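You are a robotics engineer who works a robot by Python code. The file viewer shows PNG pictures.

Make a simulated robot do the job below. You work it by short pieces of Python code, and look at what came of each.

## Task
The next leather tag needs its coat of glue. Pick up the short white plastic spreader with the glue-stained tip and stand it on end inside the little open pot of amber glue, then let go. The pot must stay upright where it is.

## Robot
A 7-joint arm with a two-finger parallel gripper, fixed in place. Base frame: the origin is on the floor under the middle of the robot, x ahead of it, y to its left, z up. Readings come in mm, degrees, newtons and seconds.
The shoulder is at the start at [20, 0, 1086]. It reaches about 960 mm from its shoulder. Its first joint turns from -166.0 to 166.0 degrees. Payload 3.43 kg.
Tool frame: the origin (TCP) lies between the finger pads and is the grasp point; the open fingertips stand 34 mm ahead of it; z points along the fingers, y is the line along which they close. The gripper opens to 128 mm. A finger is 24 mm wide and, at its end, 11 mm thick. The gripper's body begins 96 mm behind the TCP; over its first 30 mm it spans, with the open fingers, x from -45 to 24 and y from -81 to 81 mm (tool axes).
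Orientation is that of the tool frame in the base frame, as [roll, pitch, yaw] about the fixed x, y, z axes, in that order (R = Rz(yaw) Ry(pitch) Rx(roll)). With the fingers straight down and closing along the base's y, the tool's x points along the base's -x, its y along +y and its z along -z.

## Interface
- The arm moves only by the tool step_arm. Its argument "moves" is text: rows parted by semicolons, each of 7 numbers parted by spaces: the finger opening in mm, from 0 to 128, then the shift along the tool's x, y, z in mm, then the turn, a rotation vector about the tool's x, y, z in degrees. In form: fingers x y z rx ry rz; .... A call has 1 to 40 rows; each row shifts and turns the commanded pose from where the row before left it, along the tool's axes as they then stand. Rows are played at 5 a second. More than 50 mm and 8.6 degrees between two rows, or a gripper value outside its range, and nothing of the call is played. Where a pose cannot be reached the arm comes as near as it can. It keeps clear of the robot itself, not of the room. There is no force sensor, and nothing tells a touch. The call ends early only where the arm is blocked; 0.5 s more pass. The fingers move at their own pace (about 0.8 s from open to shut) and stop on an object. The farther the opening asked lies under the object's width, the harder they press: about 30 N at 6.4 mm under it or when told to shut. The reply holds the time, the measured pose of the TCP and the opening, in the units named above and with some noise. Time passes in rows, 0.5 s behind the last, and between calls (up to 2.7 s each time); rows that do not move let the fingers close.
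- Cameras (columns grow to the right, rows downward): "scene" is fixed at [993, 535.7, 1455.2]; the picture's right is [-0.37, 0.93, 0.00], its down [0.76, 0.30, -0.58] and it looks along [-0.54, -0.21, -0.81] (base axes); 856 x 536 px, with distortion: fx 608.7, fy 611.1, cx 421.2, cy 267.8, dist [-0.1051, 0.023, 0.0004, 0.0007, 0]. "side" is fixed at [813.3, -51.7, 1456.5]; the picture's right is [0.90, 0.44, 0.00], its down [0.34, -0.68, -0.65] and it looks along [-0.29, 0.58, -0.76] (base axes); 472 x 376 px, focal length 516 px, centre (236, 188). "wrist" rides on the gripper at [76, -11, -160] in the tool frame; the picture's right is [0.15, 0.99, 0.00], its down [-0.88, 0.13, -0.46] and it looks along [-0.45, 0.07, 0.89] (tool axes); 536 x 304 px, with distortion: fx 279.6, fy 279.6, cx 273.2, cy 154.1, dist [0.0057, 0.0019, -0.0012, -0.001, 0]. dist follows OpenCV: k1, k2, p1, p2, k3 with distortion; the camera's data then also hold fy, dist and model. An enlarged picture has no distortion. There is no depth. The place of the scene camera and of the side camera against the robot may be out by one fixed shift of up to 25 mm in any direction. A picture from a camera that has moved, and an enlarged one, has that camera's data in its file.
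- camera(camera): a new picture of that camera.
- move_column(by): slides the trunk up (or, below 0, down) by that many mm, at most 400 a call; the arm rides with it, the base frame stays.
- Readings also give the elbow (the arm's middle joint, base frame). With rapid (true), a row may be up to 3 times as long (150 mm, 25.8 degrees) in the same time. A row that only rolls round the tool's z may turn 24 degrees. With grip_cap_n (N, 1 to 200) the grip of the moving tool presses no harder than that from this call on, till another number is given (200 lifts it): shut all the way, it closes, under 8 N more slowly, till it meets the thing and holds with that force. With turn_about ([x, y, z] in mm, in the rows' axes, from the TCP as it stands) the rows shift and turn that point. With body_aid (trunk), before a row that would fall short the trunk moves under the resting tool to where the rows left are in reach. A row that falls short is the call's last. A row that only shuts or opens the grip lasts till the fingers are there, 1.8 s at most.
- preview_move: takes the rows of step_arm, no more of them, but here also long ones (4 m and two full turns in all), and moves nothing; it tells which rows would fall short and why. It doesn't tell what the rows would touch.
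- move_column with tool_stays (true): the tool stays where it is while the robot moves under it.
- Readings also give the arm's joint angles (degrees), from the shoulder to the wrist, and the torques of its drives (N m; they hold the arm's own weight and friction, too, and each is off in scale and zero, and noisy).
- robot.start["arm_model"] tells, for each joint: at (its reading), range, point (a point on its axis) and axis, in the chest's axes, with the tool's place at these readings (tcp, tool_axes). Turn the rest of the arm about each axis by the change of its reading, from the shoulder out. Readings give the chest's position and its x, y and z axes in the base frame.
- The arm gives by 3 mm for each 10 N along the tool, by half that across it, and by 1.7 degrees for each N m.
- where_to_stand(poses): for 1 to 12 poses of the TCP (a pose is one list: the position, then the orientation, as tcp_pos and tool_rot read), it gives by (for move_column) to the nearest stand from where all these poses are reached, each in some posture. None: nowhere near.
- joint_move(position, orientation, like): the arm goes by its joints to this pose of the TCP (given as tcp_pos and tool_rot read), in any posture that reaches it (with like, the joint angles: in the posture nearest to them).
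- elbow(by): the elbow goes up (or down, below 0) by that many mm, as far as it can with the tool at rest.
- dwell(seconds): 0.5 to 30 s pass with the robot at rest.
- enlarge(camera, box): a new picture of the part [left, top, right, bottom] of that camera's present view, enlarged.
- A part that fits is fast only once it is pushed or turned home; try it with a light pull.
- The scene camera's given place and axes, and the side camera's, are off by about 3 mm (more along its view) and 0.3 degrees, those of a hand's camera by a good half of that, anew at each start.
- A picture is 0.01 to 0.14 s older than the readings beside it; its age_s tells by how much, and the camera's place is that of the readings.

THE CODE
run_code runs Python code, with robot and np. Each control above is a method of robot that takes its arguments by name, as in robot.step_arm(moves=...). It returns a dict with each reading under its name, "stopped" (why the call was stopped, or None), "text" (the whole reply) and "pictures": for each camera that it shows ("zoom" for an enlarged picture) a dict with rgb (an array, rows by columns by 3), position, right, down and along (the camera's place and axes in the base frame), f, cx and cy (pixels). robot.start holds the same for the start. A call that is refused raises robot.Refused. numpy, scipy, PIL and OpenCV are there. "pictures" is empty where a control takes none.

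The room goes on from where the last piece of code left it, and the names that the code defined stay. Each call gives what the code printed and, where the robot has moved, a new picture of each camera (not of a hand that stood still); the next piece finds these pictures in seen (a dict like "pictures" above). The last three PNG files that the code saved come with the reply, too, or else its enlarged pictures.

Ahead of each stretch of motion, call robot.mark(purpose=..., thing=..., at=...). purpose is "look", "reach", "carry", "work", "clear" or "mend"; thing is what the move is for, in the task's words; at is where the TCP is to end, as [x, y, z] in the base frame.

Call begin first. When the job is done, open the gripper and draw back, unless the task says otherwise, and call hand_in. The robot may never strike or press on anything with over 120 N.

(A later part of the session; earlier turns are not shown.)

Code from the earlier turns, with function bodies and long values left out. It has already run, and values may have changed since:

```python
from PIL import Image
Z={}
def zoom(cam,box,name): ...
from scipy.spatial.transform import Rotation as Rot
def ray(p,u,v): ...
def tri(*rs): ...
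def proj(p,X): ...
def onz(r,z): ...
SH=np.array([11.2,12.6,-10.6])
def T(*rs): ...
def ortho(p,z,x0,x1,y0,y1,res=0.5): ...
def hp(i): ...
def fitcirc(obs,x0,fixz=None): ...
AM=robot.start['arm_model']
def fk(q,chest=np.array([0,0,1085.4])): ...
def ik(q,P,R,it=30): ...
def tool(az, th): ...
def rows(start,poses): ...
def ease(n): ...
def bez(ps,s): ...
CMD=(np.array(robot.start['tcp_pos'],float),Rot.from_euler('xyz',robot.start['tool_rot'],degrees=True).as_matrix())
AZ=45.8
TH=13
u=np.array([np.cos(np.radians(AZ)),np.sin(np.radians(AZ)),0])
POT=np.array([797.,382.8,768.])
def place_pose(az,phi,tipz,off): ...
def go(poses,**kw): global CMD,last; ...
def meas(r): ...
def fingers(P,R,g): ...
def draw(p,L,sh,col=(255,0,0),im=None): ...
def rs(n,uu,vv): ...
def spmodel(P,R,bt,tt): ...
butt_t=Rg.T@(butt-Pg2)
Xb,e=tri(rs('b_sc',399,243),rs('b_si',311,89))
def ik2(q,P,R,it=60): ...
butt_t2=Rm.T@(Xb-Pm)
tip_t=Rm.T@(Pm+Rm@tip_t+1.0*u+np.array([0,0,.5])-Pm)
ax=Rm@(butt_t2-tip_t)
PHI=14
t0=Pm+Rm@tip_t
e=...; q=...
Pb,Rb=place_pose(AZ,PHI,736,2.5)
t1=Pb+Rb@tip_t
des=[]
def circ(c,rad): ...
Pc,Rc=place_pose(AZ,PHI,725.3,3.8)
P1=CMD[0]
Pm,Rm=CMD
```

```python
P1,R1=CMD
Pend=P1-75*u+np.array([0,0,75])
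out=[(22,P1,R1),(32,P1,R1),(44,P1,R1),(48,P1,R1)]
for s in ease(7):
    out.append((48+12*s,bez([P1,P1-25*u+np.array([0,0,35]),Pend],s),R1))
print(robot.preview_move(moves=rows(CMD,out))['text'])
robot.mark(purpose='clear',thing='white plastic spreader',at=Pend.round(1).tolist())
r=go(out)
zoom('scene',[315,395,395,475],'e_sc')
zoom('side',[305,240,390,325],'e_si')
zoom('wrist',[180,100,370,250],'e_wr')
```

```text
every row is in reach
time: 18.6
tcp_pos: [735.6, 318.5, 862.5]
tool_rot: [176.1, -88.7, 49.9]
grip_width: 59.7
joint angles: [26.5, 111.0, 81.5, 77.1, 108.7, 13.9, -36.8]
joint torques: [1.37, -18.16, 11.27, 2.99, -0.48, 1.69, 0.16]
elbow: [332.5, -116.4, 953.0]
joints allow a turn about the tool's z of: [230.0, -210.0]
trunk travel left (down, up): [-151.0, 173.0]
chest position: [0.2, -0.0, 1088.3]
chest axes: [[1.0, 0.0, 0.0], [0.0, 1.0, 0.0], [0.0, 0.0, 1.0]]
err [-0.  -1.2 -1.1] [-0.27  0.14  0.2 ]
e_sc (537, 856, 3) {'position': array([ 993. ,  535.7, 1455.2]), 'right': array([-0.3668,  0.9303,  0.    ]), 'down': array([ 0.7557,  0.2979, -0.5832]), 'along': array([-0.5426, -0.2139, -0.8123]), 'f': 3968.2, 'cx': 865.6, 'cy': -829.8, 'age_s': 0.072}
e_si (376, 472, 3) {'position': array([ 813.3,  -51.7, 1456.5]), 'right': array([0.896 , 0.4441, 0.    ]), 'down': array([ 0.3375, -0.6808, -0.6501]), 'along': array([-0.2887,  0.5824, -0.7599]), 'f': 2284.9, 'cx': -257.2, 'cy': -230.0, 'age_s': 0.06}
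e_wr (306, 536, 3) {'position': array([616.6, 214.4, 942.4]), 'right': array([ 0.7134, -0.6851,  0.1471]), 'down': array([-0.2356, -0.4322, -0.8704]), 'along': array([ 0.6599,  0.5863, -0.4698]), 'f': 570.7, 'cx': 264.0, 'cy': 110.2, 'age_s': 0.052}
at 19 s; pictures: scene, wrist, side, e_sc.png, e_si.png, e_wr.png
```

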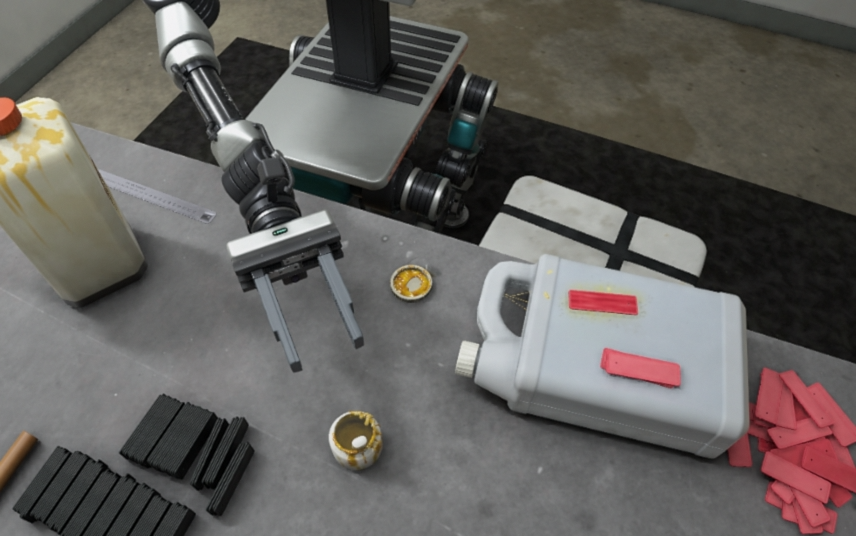

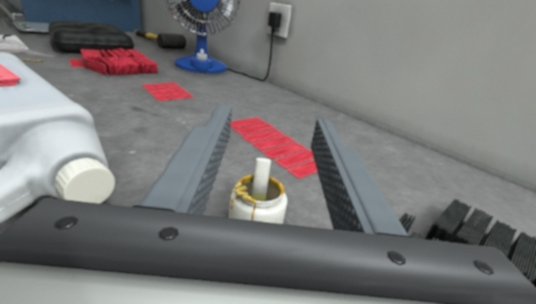

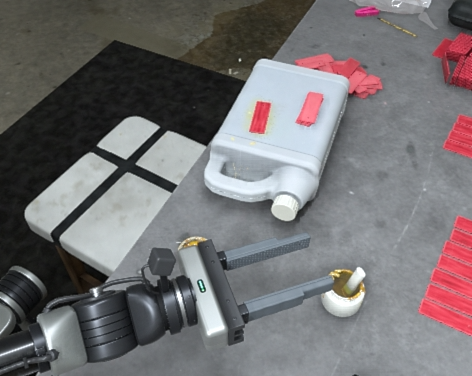

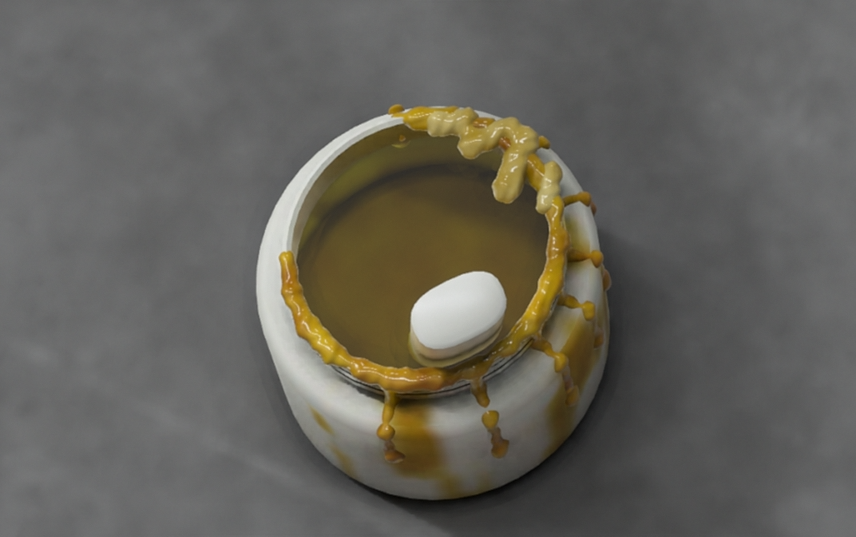

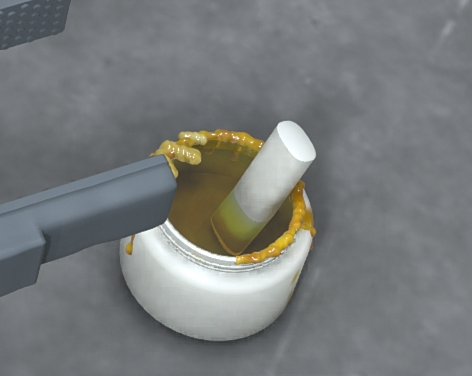

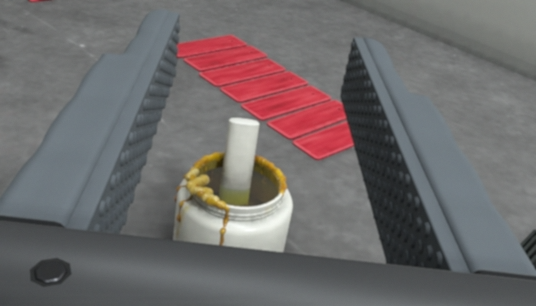

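```python
zoom('scene',[315,395,395,475],'f_sc')
zoom('side',[305,240,390,325],'f_si')
X,e=tri(rs('f_sc',459,309),rs('f_si',296,141));print('top',X,e)
print('lean about',np.degrees(np.arctan2(np.hypot(*(X[:2]-(POT+3.8*u)[:2])),X[2]-725)).round(1))
print(np.abs(Z['f_sc']['rgb'].astype(float)-Z['e_sc']['rgb']).mean())
```

```text
f_sc (537, 856, 3) {'position': array([ 993. ,  535.7, 1455.2]), 'right': array([-0.3668,  0.9303,  0.    ]), 'down': array([ 0.7557,  0.2979, -0.5832]), 'along': array([-0.5426, -0.2139, -0.8123]), 'f': 3968.2, 'cx': 865.6, 'cy': -829.8, 'age_s': 0.072}
f_si (376, 472, 3) {'position': array([ 813.3,  -51.7, 1456.5]), 'right': array([0.896 , 0.4441, 0.    ]), 'down': array([ 0.3375, -0.6808, -0.6501]), 'along': array([-0.2887,  0.5824, -0.7599]), 'f': 2284.9, 'cx': -257.2, 'cy': -230.0, 'age_s': 0.06}
top [811.8 399.1 791.2] [0.2, 0.2]
lean about 15.4
0.8002271184670808
at 19 s; pictures: f_sc.png, f_si.png
```

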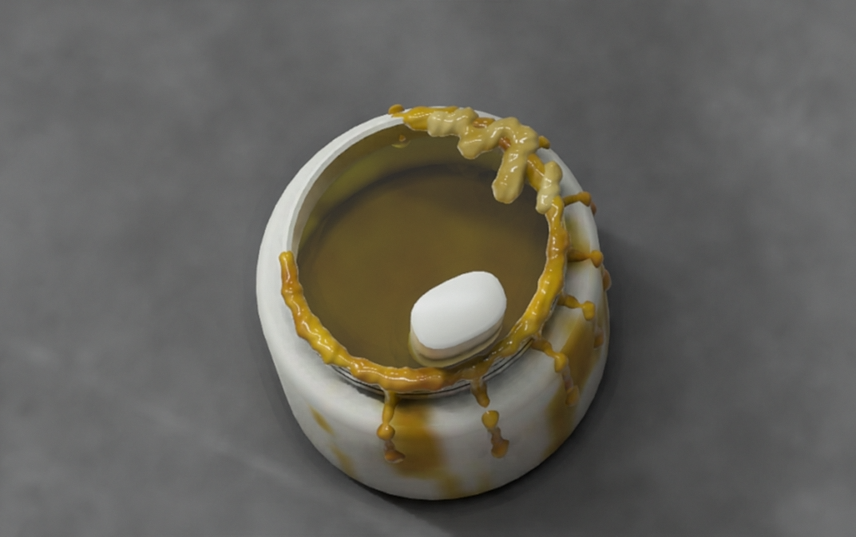

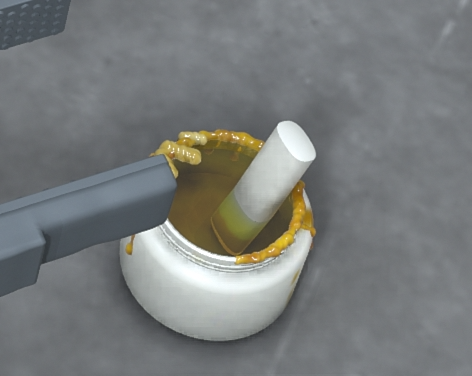

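Request:
hand_in()

```text
Handed in.
```

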